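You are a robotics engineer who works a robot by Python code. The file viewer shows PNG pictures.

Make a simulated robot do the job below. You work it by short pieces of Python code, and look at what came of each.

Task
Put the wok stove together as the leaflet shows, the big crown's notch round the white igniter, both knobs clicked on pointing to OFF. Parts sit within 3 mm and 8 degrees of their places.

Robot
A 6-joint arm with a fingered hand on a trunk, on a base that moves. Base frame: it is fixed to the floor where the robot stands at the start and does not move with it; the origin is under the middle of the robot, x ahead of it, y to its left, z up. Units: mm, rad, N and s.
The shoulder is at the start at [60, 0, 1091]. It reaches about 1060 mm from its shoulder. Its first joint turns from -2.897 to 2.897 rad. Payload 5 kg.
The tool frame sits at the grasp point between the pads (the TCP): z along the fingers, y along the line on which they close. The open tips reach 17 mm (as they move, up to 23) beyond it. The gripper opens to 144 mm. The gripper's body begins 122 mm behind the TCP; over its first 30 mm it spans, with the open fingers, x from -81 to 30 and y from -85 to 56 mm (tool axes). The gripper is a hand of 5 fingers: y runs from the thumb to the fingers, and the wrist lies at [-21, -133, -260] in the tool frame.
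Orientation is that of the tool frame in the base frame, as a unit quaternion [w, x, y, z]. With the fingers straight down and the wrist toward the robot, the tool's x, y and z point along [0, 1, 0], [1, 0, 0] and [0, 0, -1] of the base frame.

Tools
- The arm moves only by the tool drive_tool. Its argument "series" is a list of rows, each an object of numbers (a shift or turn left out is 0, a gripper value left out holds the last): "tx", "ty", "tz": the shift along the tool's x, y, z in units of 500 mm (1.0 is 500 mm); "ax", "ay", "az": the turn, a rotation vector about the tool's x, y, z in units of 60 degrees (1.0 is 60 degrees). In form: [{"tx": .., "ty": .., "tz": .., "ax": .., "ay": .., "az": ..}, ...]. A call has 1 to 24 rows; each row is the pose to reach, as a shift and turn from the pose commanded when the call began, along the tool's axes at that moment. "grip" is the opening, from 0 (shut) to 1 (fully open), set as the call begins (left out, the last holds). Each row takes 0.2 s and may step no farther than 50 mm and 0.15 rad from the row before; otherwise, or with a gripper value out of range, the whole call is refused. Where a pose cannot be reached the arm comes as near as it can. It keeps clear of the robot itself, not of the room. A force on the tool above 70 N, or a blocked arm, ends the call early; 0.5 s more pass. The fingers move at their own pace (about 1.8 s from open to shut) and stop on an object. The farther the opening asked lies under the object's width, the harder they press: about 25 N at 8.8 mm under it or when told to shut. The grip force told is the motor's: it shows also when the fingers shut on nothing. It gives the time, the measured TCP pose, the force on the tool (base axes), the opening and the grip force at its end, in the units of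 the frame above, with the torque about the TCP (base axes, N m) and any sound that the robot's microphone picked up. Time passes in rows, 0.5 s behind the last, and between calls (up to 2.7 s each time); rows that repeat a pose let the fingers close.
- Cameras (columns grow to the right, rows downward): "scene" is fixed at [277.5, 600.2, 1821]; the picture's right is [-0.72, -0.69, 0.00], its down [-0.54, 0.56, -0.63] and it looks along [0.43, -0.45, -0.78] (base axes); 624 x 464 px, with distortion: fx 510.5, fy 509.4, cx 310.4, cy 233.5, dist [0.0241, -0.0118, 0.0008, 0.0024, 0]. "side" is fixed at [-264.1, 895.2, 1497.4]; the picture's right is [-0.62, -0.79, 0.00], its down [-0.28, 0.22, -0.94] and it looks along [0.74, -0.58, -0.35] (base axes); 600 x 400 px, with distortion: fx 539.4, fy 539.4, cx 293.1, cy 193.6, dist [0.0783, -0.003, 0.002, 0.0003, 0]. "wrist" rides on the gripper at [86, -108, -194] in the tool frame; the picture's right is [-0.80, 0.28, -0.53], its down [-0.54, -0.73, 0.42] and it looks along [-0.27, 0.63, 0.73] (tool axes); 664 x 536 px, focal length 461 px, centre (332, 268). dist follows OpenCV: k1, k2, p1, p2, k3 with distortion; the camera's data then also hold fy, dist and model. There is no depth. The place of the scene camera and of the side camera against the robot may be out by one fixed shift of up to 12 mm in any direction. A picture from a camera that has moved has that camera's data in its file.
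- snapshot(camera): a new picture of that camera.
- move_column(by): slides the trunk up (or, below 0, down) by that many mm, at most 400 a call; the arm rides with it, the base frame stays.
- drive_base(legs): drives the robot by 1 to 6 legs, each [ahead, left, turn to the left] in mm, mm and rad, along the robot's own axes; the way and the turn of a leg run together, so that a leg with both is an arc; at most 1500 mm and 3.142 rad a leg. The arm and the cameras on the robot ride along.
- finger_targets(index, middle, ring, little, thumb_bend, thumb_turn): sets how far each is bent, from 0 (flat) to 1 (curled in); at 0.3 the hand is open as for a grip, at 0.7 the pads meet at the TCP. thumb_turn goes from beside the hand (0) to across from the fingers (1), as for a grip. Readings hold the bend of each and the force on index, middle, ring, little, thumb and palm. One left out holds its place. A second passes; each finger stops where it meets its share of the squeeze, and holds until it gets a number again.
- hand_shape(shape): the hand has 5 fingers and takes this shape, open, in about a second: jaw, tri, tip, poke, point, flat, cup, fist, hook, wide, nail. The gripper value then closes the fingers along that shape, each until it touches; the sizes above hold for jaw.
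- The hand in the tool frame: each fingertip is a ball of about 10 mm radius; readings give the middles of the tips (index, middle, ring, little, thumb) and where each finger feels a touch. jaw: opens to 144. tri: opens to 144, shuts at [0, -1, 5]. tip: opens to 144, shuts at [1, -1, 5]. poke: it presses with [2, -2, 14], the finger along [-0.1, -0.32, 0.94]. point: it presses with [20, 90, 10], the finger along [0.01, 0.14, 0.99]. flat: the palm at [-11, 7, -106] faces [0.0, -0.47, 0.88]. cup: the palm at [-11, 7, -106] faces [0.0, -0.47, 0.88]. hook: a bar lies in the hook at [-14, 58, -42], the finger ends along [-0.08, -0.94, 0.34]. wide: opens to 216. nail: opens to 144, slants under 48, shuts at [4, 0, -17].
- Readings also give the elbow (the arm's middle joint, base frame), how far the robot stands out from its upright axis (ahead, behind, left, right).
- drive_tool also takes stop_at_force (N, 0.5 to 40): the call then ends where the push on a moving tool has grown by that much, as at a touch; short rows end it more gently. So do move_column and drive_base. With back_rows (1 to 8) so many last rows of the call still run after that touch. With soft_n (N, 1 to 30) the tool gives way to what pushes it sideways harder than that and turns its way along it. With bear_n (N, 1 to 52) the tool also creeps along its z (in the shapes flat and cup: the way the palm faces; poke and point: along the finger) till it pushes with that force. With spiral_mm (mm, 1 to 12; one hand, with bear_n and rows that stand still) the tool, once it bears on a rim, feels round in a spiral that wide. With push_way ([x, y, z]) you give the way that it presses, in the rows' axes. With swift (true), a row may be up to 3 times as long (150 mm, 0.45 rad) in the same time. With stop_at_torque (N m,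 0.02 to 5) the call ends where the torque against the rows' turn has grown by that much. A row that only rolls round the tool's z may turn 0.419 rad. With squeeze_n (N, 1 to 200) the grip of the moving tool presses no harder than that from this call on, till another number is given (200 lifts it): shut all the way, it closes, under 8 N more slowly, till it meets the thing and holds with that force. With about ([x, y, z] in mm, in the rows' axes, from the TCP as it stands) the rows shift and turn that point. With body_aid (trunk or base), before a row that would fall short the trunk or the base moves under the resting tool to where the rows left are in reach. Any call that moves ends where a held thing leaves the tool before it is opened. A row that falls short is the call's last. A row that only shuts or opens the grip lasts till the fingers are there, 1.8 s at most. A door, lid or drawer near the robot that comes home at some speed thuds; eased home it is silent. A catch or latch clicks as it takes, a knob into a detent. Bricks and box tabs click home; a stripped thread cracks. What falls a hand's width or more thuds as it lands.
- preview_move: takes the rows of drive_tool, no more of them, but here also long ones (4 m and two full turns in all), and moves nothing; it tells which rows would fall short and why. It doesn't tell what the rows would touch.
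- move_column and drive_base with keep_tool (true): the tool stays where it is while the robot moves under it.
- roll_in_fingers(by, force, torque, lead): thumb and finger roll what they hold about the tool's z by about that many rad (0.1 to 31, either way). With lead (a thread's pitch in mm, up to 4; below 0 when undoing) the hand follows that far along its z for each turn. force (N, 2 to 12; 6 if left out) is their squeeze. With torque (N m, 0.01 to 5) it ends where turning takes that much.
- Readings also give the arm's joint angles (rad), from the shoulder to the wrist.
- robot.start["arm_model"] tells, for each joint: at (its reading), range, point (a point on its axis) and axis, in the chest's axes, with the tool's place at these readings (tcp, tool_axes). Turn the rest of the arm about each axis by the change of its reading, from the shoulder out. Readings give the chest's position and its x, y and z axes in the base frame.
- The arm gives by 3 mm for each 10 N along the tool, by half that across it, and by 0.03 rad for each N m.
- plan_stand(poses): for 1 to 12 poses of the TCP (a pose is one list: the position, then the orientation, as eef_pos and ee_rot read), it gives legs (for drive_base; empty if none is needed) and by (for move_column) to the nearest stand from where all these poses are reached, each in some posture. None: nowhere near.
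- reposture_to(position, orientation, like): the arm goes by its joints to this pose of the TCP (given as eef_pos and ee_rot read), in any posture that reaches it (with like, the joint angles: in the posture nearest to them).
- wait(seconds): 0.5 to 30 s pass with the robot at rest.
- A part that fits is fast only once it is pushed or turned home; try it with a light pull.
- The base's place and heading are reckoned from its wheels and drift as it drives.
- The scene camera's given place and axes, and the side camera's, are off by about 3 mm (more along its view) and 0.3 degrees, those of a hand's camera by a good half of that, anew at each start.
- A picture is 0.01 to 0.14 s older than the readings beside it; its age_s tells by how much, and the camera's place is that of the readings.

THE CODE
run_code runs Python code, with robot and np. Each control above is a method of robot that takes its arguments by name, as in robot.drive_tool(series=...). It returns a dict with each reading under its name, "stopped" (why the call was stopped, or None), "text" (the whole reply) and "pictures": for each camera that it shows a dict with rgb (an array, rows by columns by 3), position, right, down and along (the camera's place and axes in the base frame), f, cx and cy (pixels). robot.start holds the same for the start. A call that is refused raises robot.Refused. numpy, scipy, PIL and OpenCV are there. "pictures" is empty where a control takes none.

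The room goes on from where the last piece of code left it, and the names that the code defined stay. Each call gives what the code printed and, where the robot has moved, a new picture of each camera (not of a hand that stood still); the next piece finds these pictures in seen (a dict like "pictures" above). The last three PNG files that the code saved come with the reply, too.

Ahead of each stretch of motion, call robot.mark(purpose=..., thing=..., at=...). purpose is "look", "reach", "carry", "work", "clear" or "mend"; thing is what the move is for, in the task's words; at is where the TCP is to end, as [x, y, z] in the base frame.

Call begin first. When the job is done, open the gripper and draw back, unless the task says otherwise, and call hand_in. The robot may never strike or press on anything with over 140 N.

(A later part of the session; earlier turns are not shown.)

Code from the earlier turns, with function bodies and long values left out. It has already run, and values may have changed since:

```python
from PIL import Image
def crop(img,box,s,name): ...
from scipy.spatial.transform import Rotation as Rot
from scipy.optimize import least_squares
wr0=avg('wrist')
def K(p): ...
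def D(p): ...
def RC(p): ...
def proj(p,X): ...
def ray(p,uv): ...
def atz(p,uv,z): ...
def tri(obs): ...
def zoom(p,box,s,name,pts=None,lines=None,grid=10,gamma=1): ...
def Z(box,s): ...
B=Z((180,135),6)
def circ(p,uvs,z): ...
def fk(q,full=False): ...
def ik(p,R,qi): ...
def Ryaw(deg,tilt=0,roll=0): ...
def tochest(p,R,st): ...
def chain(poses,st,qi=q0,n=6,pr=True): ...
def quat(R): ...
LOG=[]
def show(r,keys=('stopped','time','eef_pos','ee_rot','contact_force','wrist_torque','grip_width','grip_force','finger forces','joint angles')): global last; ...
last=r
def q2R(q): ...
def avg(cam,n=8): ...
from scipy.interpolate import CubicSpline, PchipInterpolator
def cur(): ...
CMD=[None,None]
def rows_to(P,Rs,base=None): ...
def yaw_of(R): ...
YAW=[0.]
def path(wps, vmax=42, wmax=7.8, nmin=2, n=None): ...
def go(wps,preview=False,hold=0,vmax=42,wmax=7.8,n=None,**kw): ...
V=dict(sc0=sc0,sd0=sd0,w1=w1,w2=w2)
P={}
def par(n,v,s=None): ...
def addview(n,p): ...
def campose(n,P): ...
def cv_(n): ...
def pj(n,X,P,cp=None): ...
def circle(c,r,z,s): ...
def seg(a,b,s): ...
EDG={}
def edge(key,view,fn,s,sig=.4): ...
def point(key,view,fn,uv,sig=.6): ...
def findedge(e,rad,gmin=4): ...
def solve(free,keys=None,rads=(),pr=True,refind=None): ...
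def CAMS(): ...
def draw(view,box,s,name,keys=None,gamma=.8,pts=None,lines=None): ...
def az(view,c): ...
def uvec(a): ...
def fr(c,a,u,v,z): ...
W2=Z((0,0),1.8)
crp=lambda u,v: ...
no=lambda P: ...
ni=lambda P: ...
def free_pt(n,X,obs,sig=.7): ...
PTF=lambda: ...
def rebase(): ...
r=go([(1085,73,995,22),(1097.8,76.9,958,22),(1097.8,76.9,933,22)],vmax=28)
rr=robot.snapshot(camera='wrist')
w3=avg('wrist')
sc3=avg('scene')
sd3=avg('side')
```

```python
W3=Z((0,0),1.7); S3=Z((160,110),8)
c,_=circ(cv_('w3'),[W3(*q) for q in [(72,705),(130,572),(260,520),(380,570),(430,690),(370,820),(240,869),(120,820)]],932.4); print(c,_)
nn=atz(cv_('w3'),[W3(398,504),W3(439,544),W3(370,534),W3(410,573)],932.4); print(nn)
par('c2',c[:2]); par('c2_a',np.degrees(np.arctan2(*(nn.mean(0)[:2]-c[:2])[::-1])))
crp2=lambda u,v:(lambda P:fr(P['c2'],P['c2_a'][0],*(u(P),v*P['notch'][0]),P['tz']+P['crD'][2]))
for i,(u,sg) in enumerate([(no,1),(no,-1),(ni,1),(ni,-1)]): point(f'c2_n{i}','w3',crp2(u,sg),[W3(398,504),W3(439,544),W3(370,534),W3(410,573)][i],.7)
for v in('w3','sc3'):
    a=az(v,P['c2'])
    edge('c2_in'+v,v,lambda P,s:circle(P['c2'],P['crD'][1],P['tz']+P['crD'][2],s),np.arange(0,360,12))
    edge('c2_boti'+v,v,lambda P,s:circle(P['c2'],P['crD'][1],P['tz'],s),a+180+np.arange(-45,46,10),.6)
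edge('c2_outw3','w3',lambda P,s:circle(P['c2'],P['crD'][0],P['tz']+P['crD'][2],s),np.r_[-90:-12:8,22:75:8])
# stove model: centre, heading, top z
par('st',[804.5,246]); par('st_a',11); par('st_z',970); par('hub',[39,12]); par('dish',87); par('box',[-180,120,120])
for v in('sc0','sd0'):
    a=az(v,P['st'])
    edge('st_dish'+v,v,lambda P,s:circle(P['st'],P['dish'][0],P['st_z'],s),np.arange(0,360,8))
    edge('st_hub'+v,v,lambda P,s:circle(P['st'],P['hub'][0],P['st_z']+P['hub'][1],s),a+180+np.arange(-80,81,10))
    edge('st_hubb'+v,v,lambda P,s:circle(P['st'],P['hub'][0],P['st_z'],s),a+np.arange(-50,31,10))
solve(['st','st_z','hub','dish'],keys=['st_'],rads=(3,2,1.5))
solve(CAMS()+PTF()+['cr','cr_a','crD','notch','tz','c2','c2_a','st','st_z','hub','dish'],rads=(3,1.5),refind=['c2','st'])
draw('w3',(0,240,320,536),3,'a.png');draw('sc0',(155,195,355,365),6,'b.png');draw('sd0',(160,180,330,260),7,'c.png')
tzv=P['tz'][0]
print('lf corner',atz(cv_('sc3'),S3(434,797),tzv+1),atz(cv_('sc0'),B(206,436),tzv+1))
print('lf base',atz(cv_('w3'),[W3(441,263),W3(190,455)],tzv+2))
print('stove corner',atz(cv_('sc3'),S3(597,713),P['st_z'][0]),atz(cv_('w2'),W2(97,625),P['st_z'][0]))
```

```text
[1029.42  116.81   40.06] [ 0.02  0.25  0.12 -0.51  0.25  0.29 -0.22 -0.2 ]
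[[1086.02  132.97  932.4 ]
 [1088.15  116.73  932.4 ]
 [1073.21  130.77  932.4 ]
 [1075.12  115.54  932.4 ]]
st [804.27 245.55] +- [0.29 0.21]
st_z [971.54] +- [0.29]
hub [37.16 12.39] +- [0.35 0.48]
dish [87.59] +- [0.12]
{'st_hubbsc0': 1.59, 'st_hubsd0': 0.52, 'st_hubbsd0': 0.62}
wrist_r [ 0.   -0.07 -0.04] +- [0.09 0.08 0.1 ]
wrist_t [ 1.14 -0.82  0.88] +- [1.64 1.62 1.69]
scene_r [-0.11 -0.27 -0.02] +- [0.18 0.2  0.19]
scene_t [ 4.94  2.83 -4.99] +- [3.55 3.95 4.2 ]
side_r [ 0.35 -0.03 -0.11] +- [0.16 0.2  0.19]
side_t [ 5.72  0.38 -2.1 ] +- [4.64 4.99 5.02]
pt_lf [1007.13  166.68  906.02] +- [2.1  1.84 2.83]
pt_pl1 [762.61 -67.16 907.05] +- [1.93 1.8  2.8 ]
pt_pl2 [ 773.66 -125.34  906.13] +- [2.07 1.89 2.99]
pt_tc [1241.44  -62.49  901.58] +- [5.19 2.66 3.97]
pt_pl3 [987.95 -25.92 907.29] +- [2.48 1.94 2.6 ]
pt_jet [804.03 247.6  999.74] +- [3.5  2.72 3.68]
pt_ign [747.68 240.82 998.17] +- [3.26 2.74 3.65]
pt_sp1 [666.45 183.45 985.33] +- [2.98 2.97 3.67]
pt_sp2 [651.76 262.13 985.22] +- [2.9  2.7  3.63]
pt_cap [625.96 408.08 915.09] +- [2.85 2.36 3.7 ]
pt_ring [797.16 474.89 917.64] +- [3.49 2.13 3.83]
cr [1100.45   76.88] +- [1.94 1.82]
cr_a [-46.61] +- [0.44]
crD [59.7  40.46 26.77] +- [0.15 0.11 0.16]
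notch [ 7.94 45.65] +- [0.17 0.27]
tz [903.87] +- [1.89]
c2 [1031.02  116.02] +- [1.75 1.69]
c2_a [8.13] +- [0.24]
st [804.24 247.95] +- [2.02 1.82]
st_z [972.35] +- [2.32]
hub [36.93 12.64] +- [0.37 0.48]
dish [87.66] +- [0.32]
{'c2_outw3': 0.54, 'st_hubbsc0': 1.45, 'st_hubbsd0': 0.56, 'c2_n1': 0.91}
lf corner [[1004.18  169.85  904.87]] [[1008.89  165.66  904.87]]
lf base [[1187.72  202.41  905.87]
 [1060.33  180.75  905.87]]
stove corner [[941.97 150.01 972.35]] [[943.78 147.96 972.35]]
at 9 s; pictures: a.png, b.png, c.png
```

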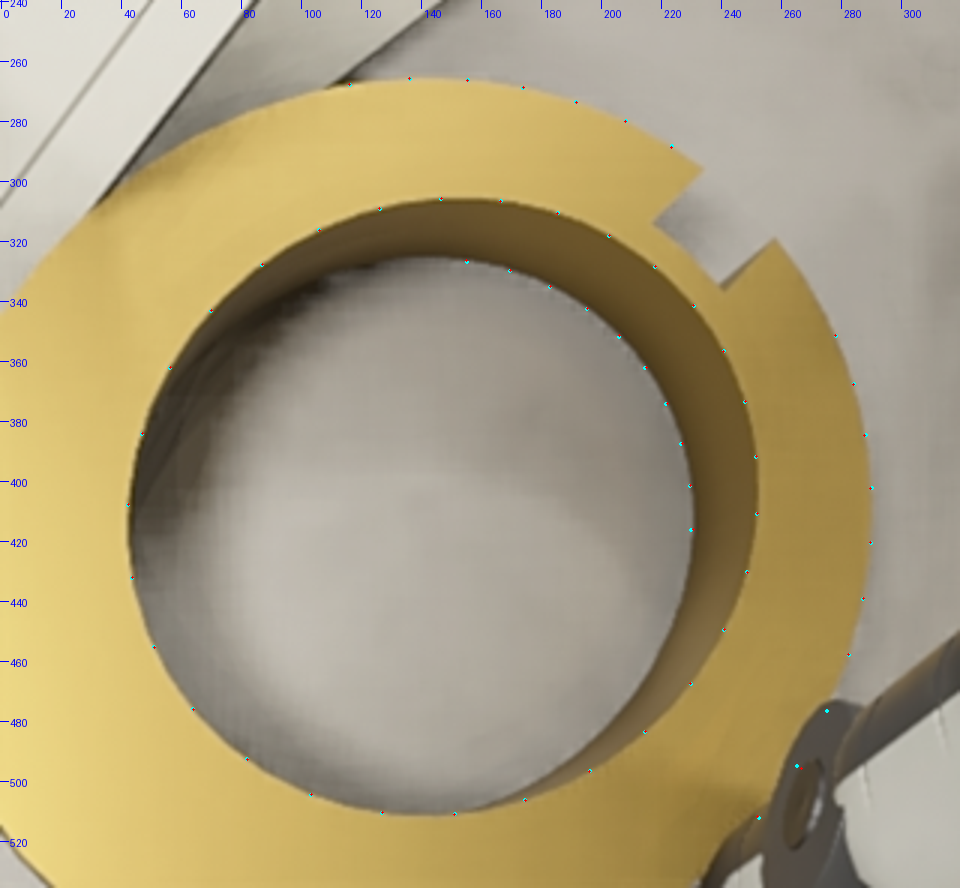

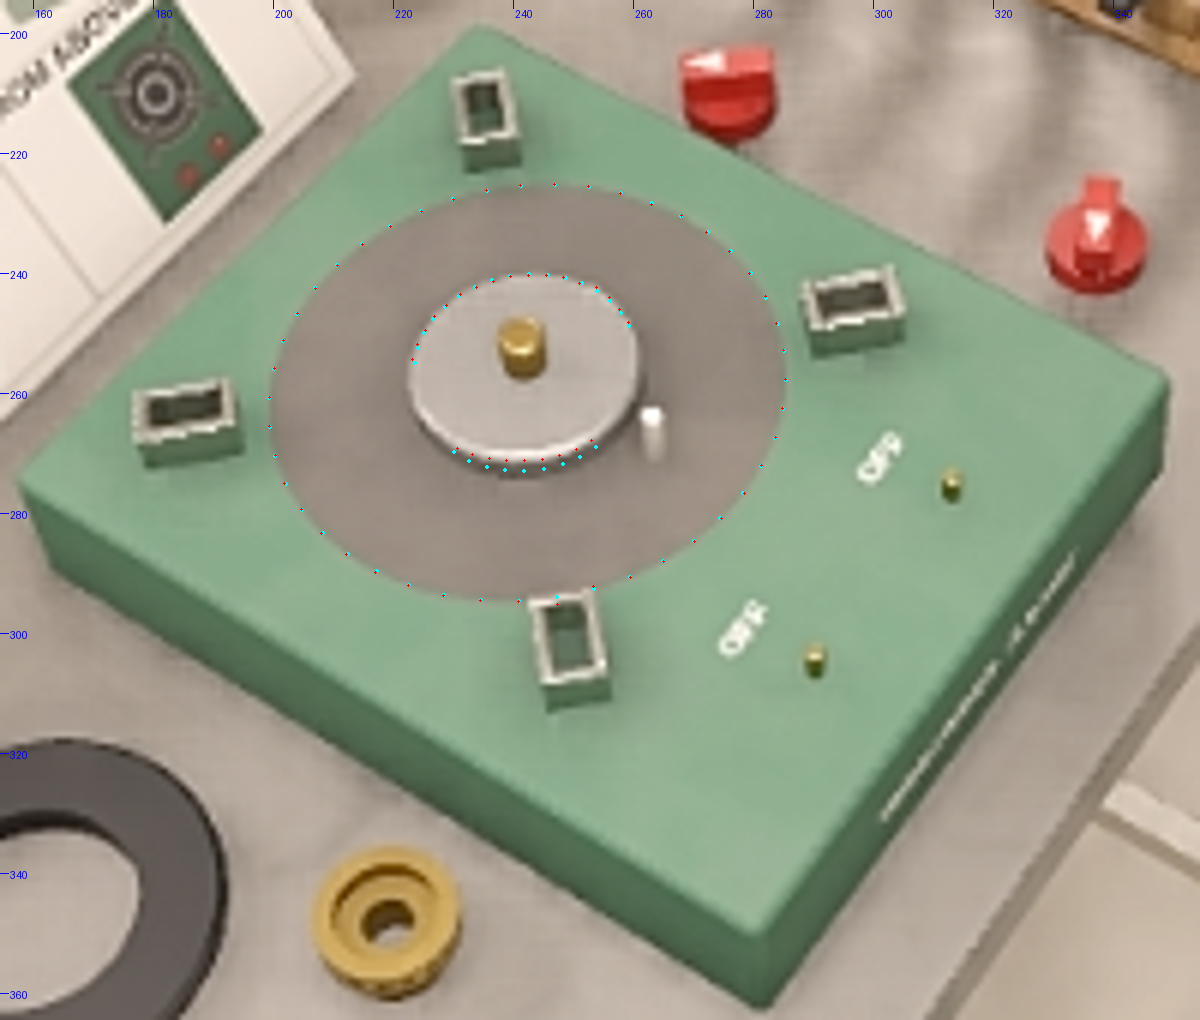

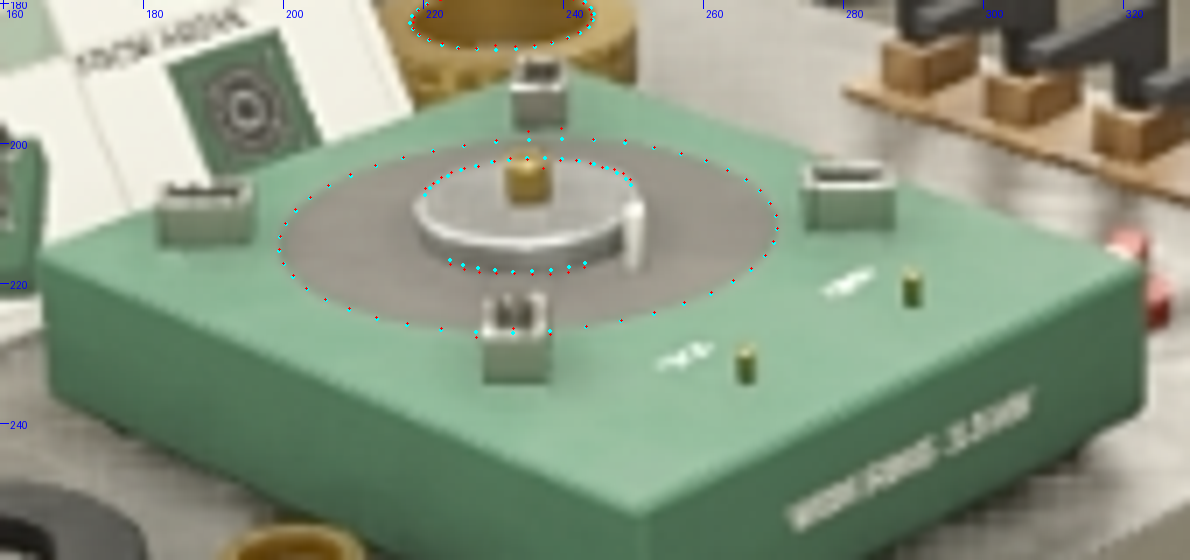

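```python
D3=Z((185,130),10); tp,tR=cur()
for n,(a,b) in dict(mcp=((232,135),(300,165)),pip=((170,187),(232,272)),dip=((190,283),(250,350)),tip=((212,385),(292,480)),ttip=((690,490),(695,575)),tip2=((635,438),(640,487)),tmcp=((595,305),(608,325)),tbase=((500,130),(535,100)),curl=((398,200),(440,325))).items():
    X,e=tri([(cv_('sc3'),S3(*a)),(cv_('sd3'),D3(*b))]); print(n,tR.T@(X-tp),e)
def Rw(w): return Ryaw(w[3],*w[4:6]) if len(w)>4 else Ryaw(w[3])
ANG=[YAW[0],0.,0.]
def ang_of(R,y0):
    # R = Ryaw(yaw,tilt,roll)
    r=least_squares(lambda a:Rot.from_matrix(Ryaw(*a).T@R).as_rotvec(),[y0,0,0]); return list(r.x)
def rebase():
    p,R=cur(); CMD[:]=[p,R]; y=yaw_of(R); ANG[:]=ang_of(R,y+360*round((ANG[0]-y)/360))
def path(wps,vmax=42,wmax=7.8,n=None):
    W=np.array([[*CMD[0],*ANG]]+[list(w)+[0]*(6-len(w)) for w in wps],float)
    dist=lambda Q:np.maximum(np.linalg.norm(np.diff(Q[:,:3],axis=0),axis=1)/vmax,np.linalg.norm(np.diff(Q[:,3:],axis=0),axis=1)/wmax)
    u=np.r_[0,np.cumsum(np.maximum(dist(W),1e-3))]; sp=PchipInterpolator(u,W) if len(W)>2 else (lambda s:W[0]+np.outer(s/u[-1],W[1]-W[0]))
    s=np.linspace(0,u[-1],400); L=np.r_[0,np.cumsum(dist(sp(s)))]
    N=n or max(2,int(np.ceil(L[-1]+1.6)))
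    w=np.ones(N)
    if N>2: w[0]=.5;w[-1]=.35
    if N>4: w[1]=.85;w[-2]=.7
    return sp(np.interp(np.cumsum(w)/w.sum()*L[-1],L,s))
def go(wps,preview=False,hold=0,vmax=42,wmax=7.8,n=None,reb=True,**kw):
    if reb: rebase()
    Q=path(wps,vmax,wmax,n=n); Q=np.vstack([Q]+[Q[-1:]]*hold)
    if preview:
        k=np.unique(np.linspace(0,len(Q)-1,min(24,len(Q))).round().astype(int))
        r=robot.preview_move(series=rows_to(Q[k,:3],[Rw(w) for w in Q[k]])); print(len(Q),'rows;',r['text']); return Q
    for i in range(0,len(Q),24):
        q=Q[i:i+24]
        r=robot.drive_tool(series=rows_to(q[:,:3],[Rw(w) for w in q]),**kw); show(r)
        ANG[:]=q[-1,3:]
        if r['stopped']: rebase(); return r
        CMD[:]=[q[-1,:3].copy(),Rw(q[-1])]
    print('   err',cur()[0]-CMD[0],np.degrees(Rot.from_matrix(cur()[1]@CMD[1].T).as_rotvec()))
    return r
# leaflet edge
L0=np.array([1004.2,169.9,904]);L1=tri([(cv_('sd3'),Z((30,105),5.5)(845,20)+[-.5,0]),(cv_('sc3'),(139.3,96))])[0]; print(L1)
hand=[([12.7,81,5],10),([16,84,-25],11),([20,90,-50],13),([20,75,-80],13),([20,58,-105],15),([18,20,-130],15),([15,-30,-160],18),([87,-108,-194],25)]
def clr(p,R):
    o=[]
    for c,r in hand:
        X=p+R@c; u=(L1-L0)/np.linalg.norm(L1-L0); n=np.cross(u,uvec(101)); n/=np.linalg.norm(n); w=np.cross(n,u); w*=np.sign(w@uvec(101))
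        o.append(round(float(np.hypot((X-L0)@n,min(0,(X-L0)@w))-r)))
    return o
for yaw,roll in((38,0),(38,10),(40,12)):
    for z in(931,962): print(yaw,roll,z,clr(np.array([1032,114.6,z]),Ryaw(yaw,0,roll)))
Q=go([(1095,74,962,24,0,2),(1040,106,962,37,0,10),(1032,114.6,931,38,0,10),(1025,80,1000,38,0,10),(930,100,1045,-20,0,10),(804,248,1045,-139,0,10),(804,248,1000,-139,0,10)],preview=True)
```

```text
mcp [  16.58   48.14 -109.7 ] [array([ 0.22, -0.05]), array([-0.17,  0.01])]
pip [  1.16  88.8  -65.76] [array([-0.1 ,  0.02]), array([ 0.08, -0.  ])]
dip [ 18.74  72.67 -47.52] [array([ 0.97, -0.19]), array([-0.77,  0.04])]
tip [13.9  70.72 -3.62] [array([ 3.26, -0.61]), array([-2.64,  0.09])]
ttip [ -2.78 -78.15   6.67] [array([ 0.26, -0.07]), array([-0.22,  0.03])]
tip2 [ 11.24 -69.44 -24.49] [array([ 0.09, -0.02]), array([-0.07,  0.01])]
tmcp [ 10.8  -61.05 -74.13] [array([-0.35,  0.09]), array([ 0.29, -0.04])]
tbase [  23.16  -46.92 -144.19] [array([-0.35,  0.08]), array([ 0.27, -0.03])]
curl [-37.44  36.45 -45.99] [array([-0.73,  0.17]), array([ 0.59, -0.06])]
[1149.22  198.24 1169.25]
38 0 931 [53, 38, 26, 2, 5, 49, 103, 189]
38 0 962 [38, 23, 11, -5, 17, 62, 117, 204]
38 10 931 [52, 39, 29, 14, 18, 56, 109, 188]
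38 10 962 [37, 25, 15, 8, 23, 66, 121, 202]
40 12 931 [49, 38, 28, 14, 19, 57, 110, 189]
40 12 962 [35, 23, 14, 8, 24, 67, 122, 203]
31 rows; every row is in reach
fingertips at the last pose, as now bent (base frame): [[751.0, 186.0, 995.0], [734.0, 205.0, 989.0], [778.0, 292.0, 1069.0], [767.0, 306.0, 1076.0], [861.0, 300.0, 994.0]]
at 9 s; pictures: scene, wrist, side
```

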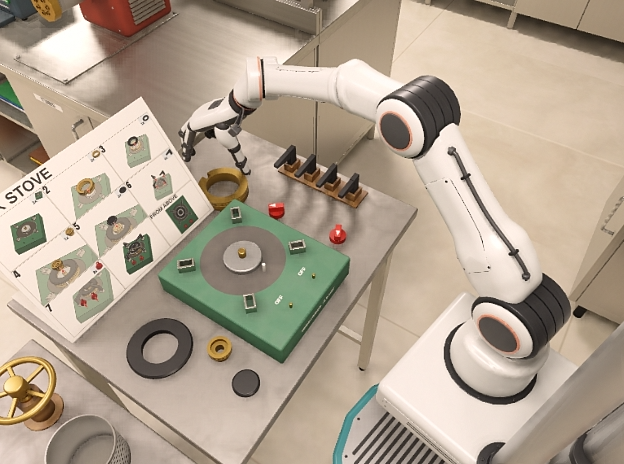

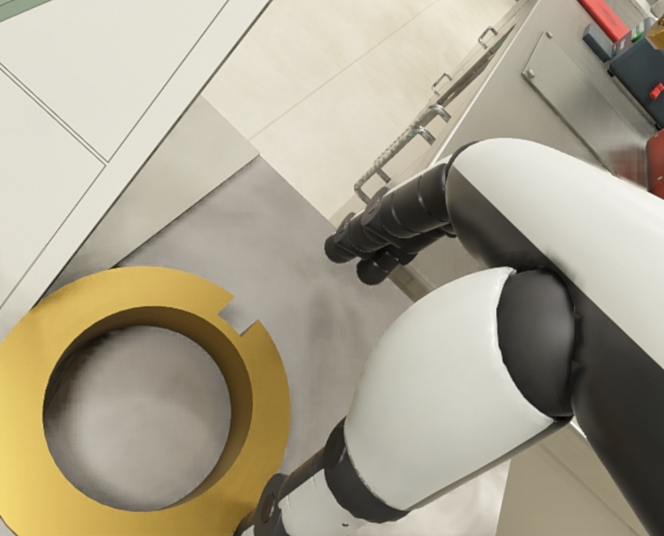

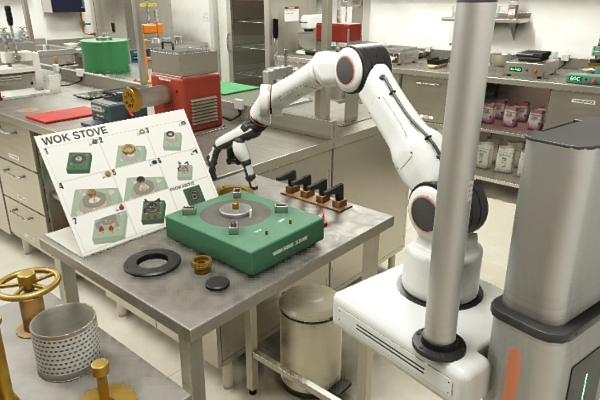

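```python
robot.mark(purpose='mend',thing='big crown',at=[1032,114,931])
r=go([(1081,76,938,28,0,4),(1048,99,937,35,0,8.5),(1031.8,114.2,931,38,0,10)],vmax=20)
w4=avg('wrist'); addview('w4',w4); sc4=avg('scene'); addview('sc4',sc4)
def ringlines(c,z,rs): return [circle(c,r,z,np.arange(0,361,5)) for r in rs]
draw('w4',(140,160,460,536),2.8,'a.png',lines=ringlines(P['c2'],P['tz']+P['crD'][2],P['crD'][:2]))
```

```text
stopped: None | time: 11.7 | eef_pos: [1030.5, 113.4, 930.9] | ee_rot: [-0.075, 0.439, 0.894, 0.043] | contact_force: [1.0, -0.1, -0.5] | wrist_torque: [-0.03, 0.0, 0.01] | grip_width: 138.2 | grip_force: 0.0 | finger forces: [0.0, 0.0, 0.1, 0.0, 0.1, 0.0] | joint angles: [0.127, 0.702, 0.0, 1.347, 0.511, 0.998, -1.45]
    ["joints allow a turn about the tool's z of: [2.443, -0.873]"]
   err [-1.3 -0.8 -0.1] [ 0.31 -0.56 -0.36]
at 12 s; pictures: scene, wrist, side, a.png
```

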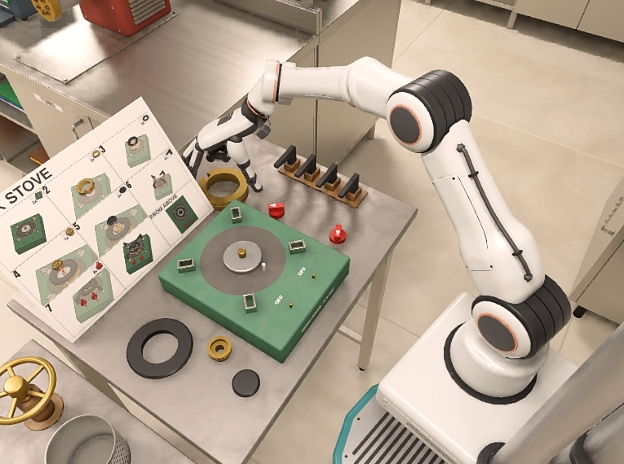

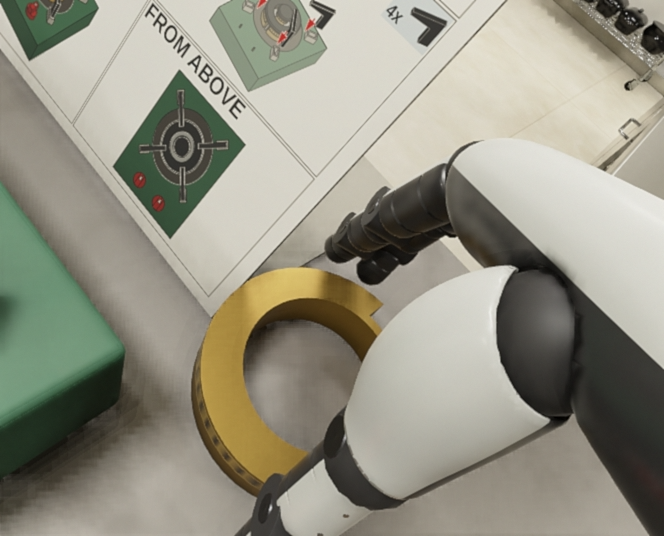

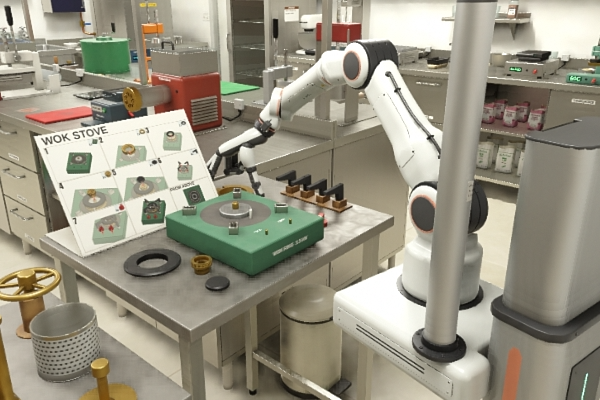

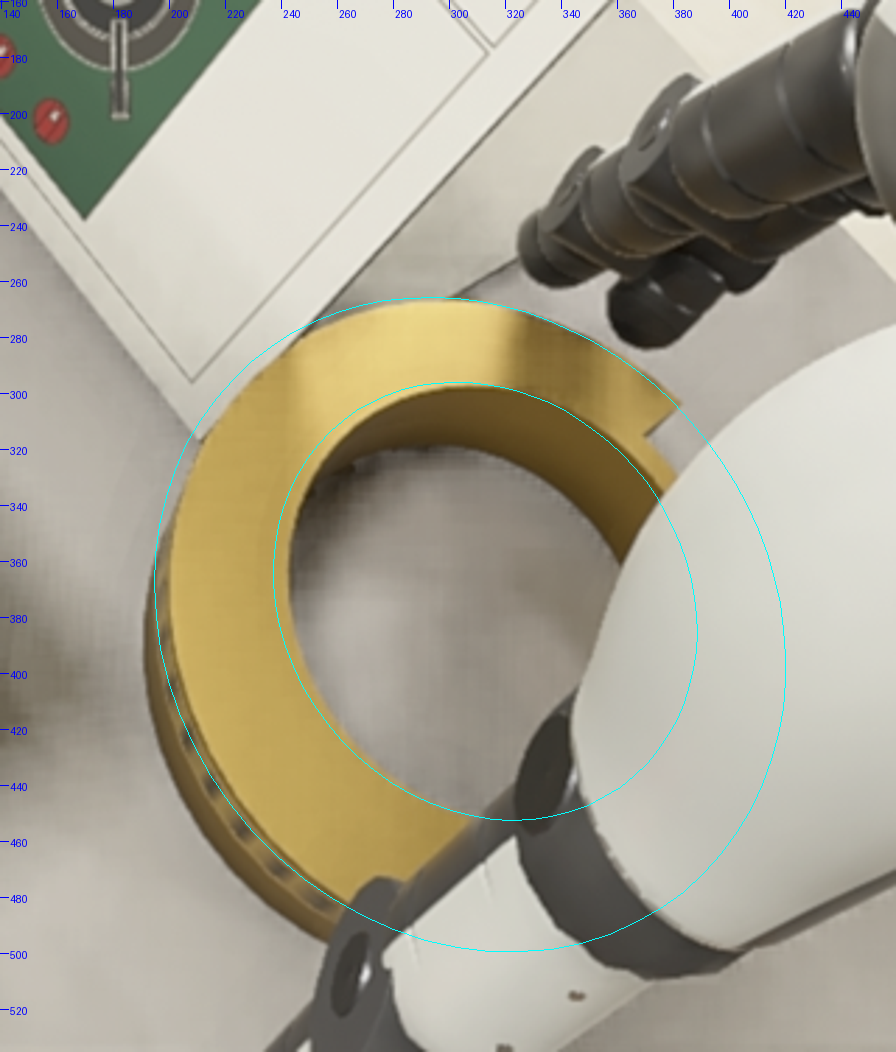

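```python
print(last['fingertips'],last['bend'])
par('c3',P['c2']+[0,-2]); 
for v in('w4','sc4'):
    a=az(v,P['c3'])
    edge('c3_in'+v,v,lambda P,s:circle(P['c3'],P['crD'][1],P['tz']+P['crD'][2],s),np.arange(0,360,12) if v=='sc4' else np.arange(10,200,8))
    edge('c3_boti'+v,v,lambda P,s:circle(P['c3'],P['crD'][1],P['tz'],s),a+180+np.arange(-25,46,10),.6)
edge('c3_outw4','w4',lambda P,s:circle(P['c3'],P['crD'][0],P['tz']+P['crD'][2],s),np.arange(20,200,8))
solve(['c3'],keys=['c3_inw4','c3_outw4'],rads=(5,3,1.5)); solve(['c3'],keys=['c3_insc4'],rads=(2,1.5))
c2s=P['c2'].copy(); solve(['c2'],keys=['c2_insc3']); P['c2']=c2s
W4=Z((140,160),2.8)
print('leaflet corner',atz(cv_('w4'),W4(200,441),905),'stove corner',atz(cv_('w4'),(125,355),P['st_z'][0]))
zoom(sc3,(180,140,270,220),10,'a.png');zoom(sc4,(180,140,270,220),10,'b.png')
```

```text
[[12.7, 81.0, 5.3], [-12.5, 82.2, 6.6], [-35.4, -9.6, -78.5], [-52.2, -11.0, -87.6], [-0.1, -82.3, 1.6]] [0.31, 0.3, 0.95, 0.96, 0.13, 0.97]
c3 [1032.88  114.28] +- [0.04 0.05]
{}
c3 [1030.85  115.8 ] +- [0.31 0.3 ]
{}
c2 [1030.93  115.8 ] +- [0.31 0.3 ]
{}
leaflet corner [[1004.99  170.63  905.  ]] stove corner [[945.55 144.75 972.35]]
at 12 s; pictures: a.png, b.png
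```

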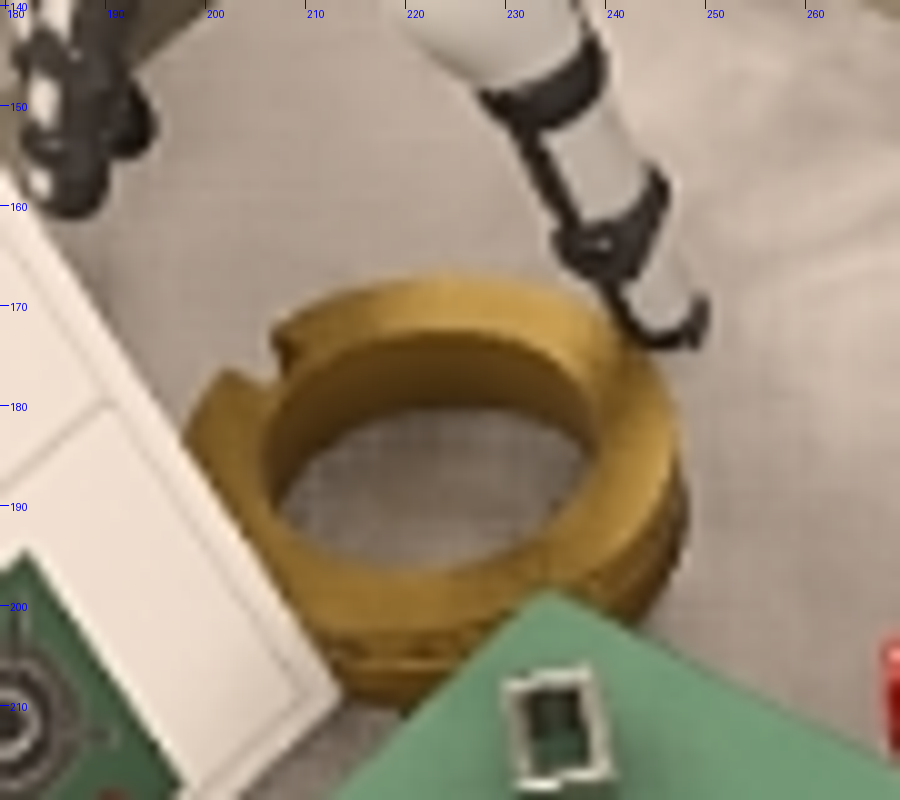

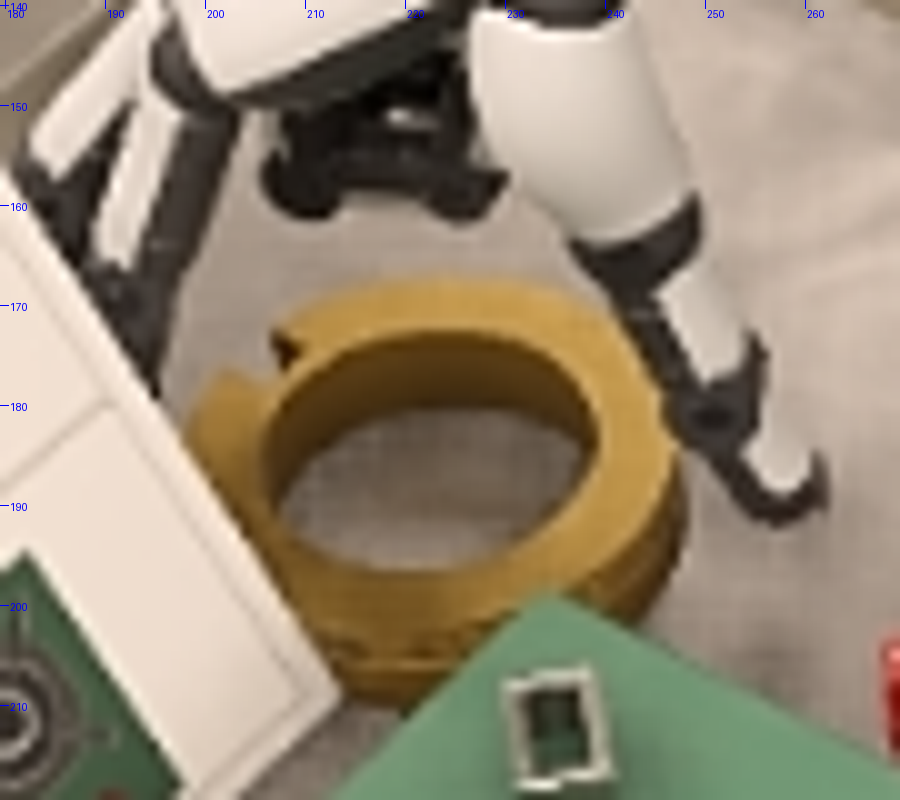

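```python
for k in list(EDG):
    if k.startswith('c3_'): del EDG[k]
del P['c3']
for v in('w4',):
    a=az(v,P['c2'])
    edge('c2_in'+v,v,lambda P,s:circle(P['c2'],P['crD'][1],P['tz']+P['crD'][2],s),np.arange(10,200,8))
    edge('c2_boti'+v,v,lambda P,s:circle(P['c2'],P['crD'][1],P['tz'],s),a+180+np.arange(-25,46,10),.6)
edge('c2_outw4','w4',lambda P,s:circle(P['c2'],P['crD'][0],P['tz']+P['crD'][2],s),np.arange(20,200,8))
solve(['w4_t','w4_r'],keys=['c2_inw4','c2_outw4','c2_botiw4'],rads=(6,3,1.5))
def grip(g,n=1,**kw):
    r=robot.drive_tool(series=[dict(tx=0)]*n,grip=g,**kw); show(r); print('   ',r['fingertips']); return r
r=grip(0,squeeze_n=25)
w5=avg('wrist'); addview('w5',w5)
draw('w5',(140,160,460,536),2.8,'a.png',lines=ringlines(P['c2'],P['tz']+P['crD'][2],P['crD'][:2]))
```

```text
{}
stopped: None | time: 13.8 | eef_pos: [1030.7, 113.4, 930.6] | ee_rot: [-0.074, 0.438, 0.895, 0.045] | contact_force: [-1.4, 0.3, -0.1] | wrist_torque: [0.05, -0.09, 0.01] | grip_width: 121.2 | grip_force: 25.0 | finger forces: [10.1, 9.6, 0.1, 0.0, 20.0, 0.0] | joint angles: [0.129, 0.7, 0.0, 1.349, 0.517, 0.997, -1.456]
    ['mean force: [0.3, 0.21, 0.17]', 'touch: [[11.0, 57.9, 5.8], [-11.0, 57.2, 6.0], -, -, [1.9, -61.0, 2.2]]', "joints allow a turn about the tool's z of: [2.443, -0.873]"]
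    [[11.3, 64.6, 6.4], [-12.4, 64.9, 5.1], [-34.5, -9.2, -87.5], [-52.2, -9.0, -96.8], [-0.5, -70.0, 6.0]]
at 14 s; pictures: scene, wrist, side, a.png
```

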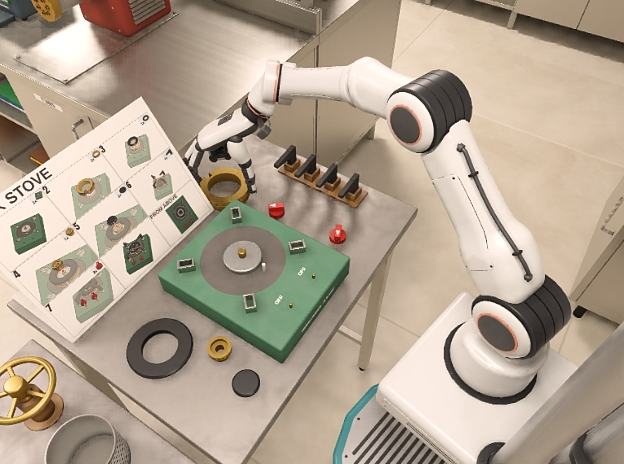

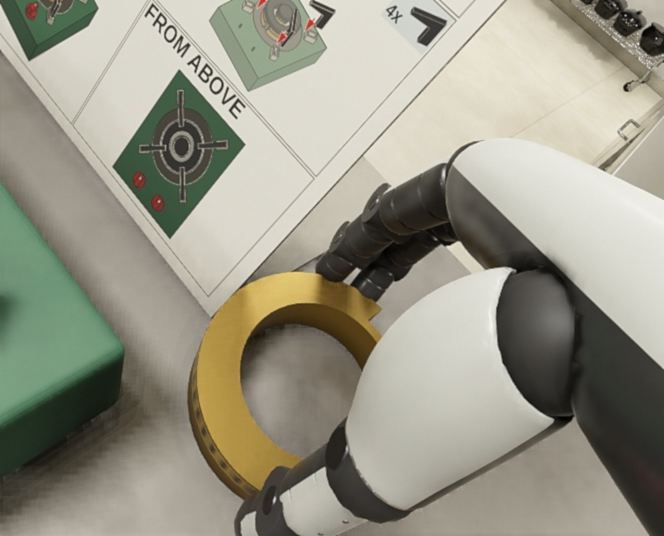

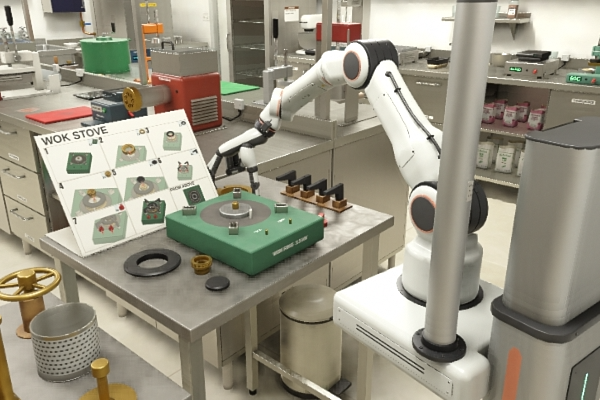

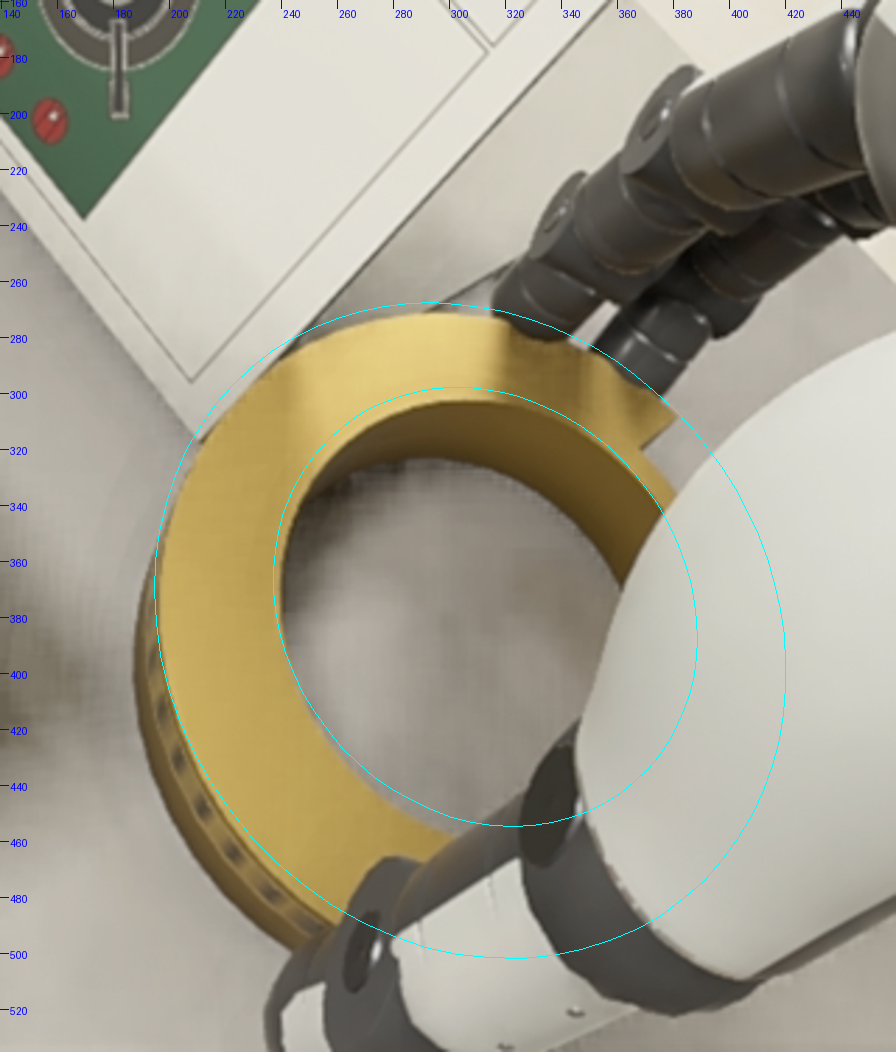

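```python
robot.mark(purpose='carry',thing='big crown',at=[804,248,999])
r=go([(1030,100,945,38,0,10),(1012,72,1015,34,0,10),(915,110,1055,-25,0,10)],vmax=32)
w6=avg('wrist'); addview('w6',w6)
r=go([(835,205,1055,-100,0,10),(804,248,1040,-139,0,10)])
w7=avg('wrist'); addview('w7',w7); sc7=avg('scene'); addview('sc7',sc7); sd7=avg('side'); addview('sd7',sd7)
print(r['touch'] if 'touch' in r else None)
zoom(w6,(0,0,664,536),1.5,'a.png',grid=20);zoom(w7,(0,0,664,536),1.8,'b.png',grid=20)
```

```text
stopped: None | time: 16.8 | eef_pos: [916.1, 113.9, 1054.7] | ee_rot: [-0.045, 0.841, 0.535, 0.073] | contact_force: [-0.6, -1.2, -4.7] | wrist_torque: [-0.01, -0.01, 0.04] | grip_width: 121.3 | grip_force: 24.9 | finger forces: [10.2, 9.9, 0.0, 0.0, 19.8, 0.0] | joint angles: [-0.108, 0.037, 0.0, 1.962, -0.553, 0.621, 0.723]
    ['touch: [[11.9, 57.1, 6.1], [-11.6, 57.0, 5.7], -, -, [0.7, -61.5, 3.6]]', "joints allow a turn about the tool's z of: [2.269, -0.175]"]
   err [ 1.1  3.9 -0.3] [-0.21 -0.06 -0.09]
stopped: None | time: 20.8 | eef_pos: [802.4, 245.8, 1041.3] | ee_rot: [0.037, 0.908, -0.41, 0.075] | contact_force: [0.0, -1.0, -4.0] | wrist_torque: [0.02, -0.04, 0.01] | grip_width: 121.2 | grip_force: 24.8 | finger forces: [10.2, 9.7, 0.0, 0.0, 19.7, 0.1] | joint angles: [-0.543, 0.546, 0.0, 1.309, -1.203, 2.45, 2.066]
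    ['touch: [[11.8, 57.1, 5.6], [-10.6, 57.0, 6.3], -, -, [0.6, -61.1, 3.1]]', "joints allow a turn about the tool's z of: [0.873, -2.618]"]
   err [-1.6 -2.2  1.3] [0.09 0.51 0.37]
[[11.8, 57.1, 5.6], [-10.6, 57.0, 6.3], None, None, [0.6, -61.1, 3.1]]
at 21 s; pictures: scene, wrist, side, a.png, b.png
```

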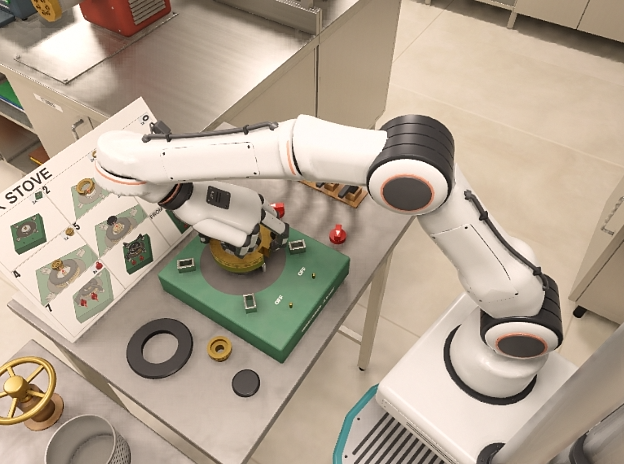

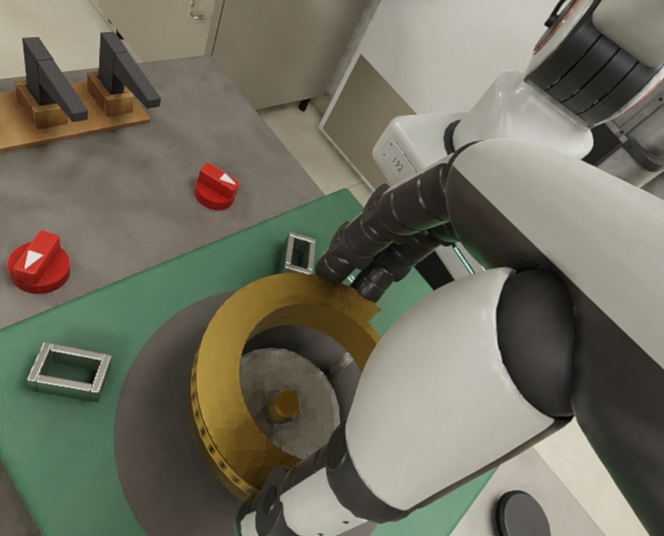

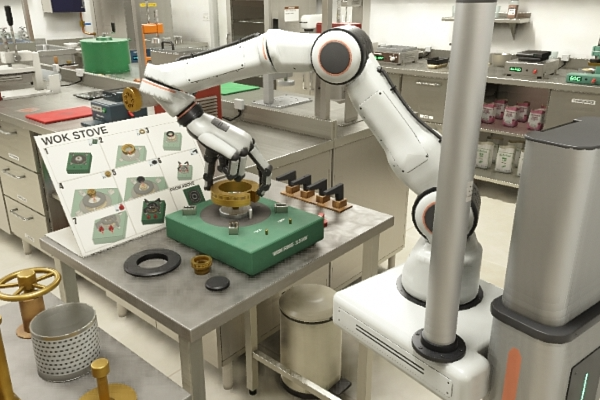

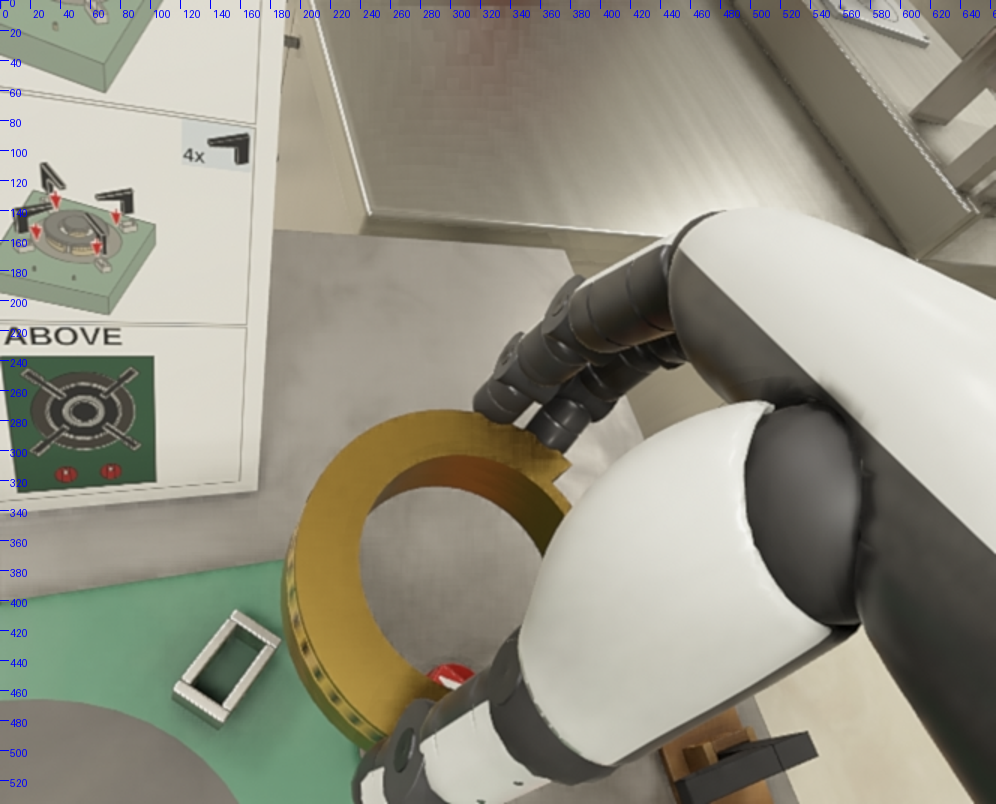

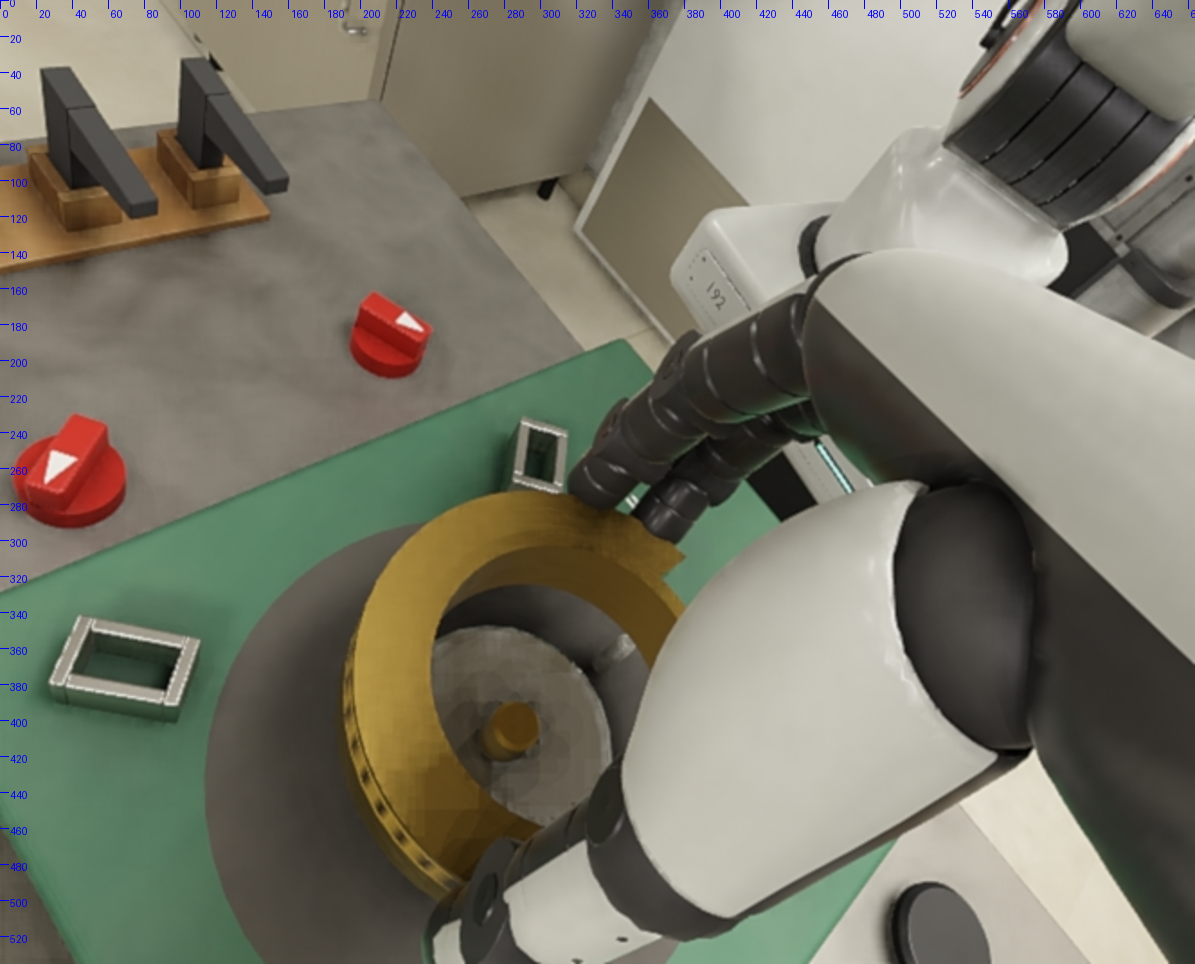

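```python
CT=np.array([87.4,-107.8,-194.2]); RCT=RC(wr0)@Ryaw(0)   # camera in the tool frame
def toolpose(p):
    Rt=RCT.T@p['R0']; Rt=Rt.T; return p['position']-Rt@CT,Rt
def addview(n,p):
    V[n]=p; p['R0']=RC(p)
    if p['cam']=='wrist': par(n+'_r',[0,0,0],.12);par(n+'_t',[0,0,0],.5); p['tp'],p['tR']=toolpose(p)
for n in list(V): addview(n,V[n])
def campose(n,P):
    p=V[n];c=p['cam'];R=p['R0']
    if c=='wrist':
        dR=Rot.from_rotvec(np.radians(P[n+'_r'])).as_matrix()
        pos=p['position']+R.T@P['wrist_t']
        return Rot.from_rotvec(np.radians(P['wrist_r'])).as_matrix()@R@dR.T,p['tp']+dR@(pos-p['tp'])+P[n+'_t']
    return Rot.from_rotvec(np.radians(P[c+'_r'])).as_matrix()@R,p['position']+P[c+'_t']
print(V['w7']['tp'],last['eef_pos'])
# sockets
par('sk',[112,16,10.5,13]); par('ski',[12.5,7]); par('sk_a',45)
SKA=dict(BL=lambda P:P['sk_a'][0],FL=lambda P:180-P['sk_a'][0],FR=lambda P:180+P['sk_a'][0],BR=lambda P:-P['sk_a'][0])
def skp(P,n,su,sv,inner=False,top=1):
    h=P['ski'] if inner else P['sk'][1:3]
    return fr(P['st'],P['st_a'][0]+SKA[n](P),P['sk'][0]+su*h[0],sv*h[1],P['st_z']+P['sk'][3]*top)
def sock_edges(v,n,inner=True,sides=(0,1,2,3),ns=5,sig=.5):
    cs=[(1,1),(-1,1),(-1,-1),(1,-1),(1,1)]
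    for i in sides:
        for inn in([False,True] if inner else [False]):
            edge(f'sk_{n}{i}{int(inn)}{v}',v,lambda P,s,i=i,inn=inn:seg(skp(P,n,*cs[i],inn),skp(P,n,*cs[i+1],inn),s),np.linspace(.15,.85,ns),sig)
W6=Z((0,0),1.5)
for v,n,L in(('w7','BR',[W2(81,616),W2(200,639),W2(181,706),W2(50,682)]),('w6','BR',[W6(236,610),W6(173,688),W6(221,719),W6(281,640)]),('w7','FR',[W2(522,418),W2(512,485),W2(563,494),W2(568,428)])):
    print(v,n,atz(cv_(v),L,985).tolist(),[skp(P,n,*c) for c in[(1,1),(-1,1),(-1,-1),(1,-1)]])
```

```text
[ 802.67  248.02 1041.61] [802.4, 245.8, 1041.3]
w7 BR [[908.9590992289498, 165.8341122997448, 985.0], [881.9733338697009, 183.89621521777804, 985.0], [892.5265775102326, 201.591017017779, 985.0], [920.470602066556, 182.30320724767512, 985.0]] [array([916.22, 185.08, 985.35]), array([889.69, 202.98, 985.35]), array([877.95, 185.57, 985.35]), array([904.48, 167.67, 985.35])]
w6 BR [[917.6398476603538, 183.45503974647403, 985.0], [890.9608428675319, 201.97718805529786, 985.0], [880.0686713707156, 185.5868127289455, 985.0], [906.2918496573336, 166.6592124111306, 985.0]] [array([916.22, 185.08, 985.35]), array([889.69, 202.98, 985.35]), array([877.95, 185.57, 985.35]), array([904.48, 167.67, 985.35])]
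w7 FR [[740.5762942242312, 134.85339944921466, 985.0], [760.101909057102, 162.97806195198666, 985.0], [741.0435640606879, 172.87263508444795, 985.0], [722.4137941500267, 144.54229000500246, 985.0]] [array([741.36, 135.97, 985.35]), array([759.26, 162.49, 985.35]), array([741.85, 174.24, 985.35]), array([723.95, 147.71, 985.35])]
at 21 s; pictures: none, as the robot has not moved
```

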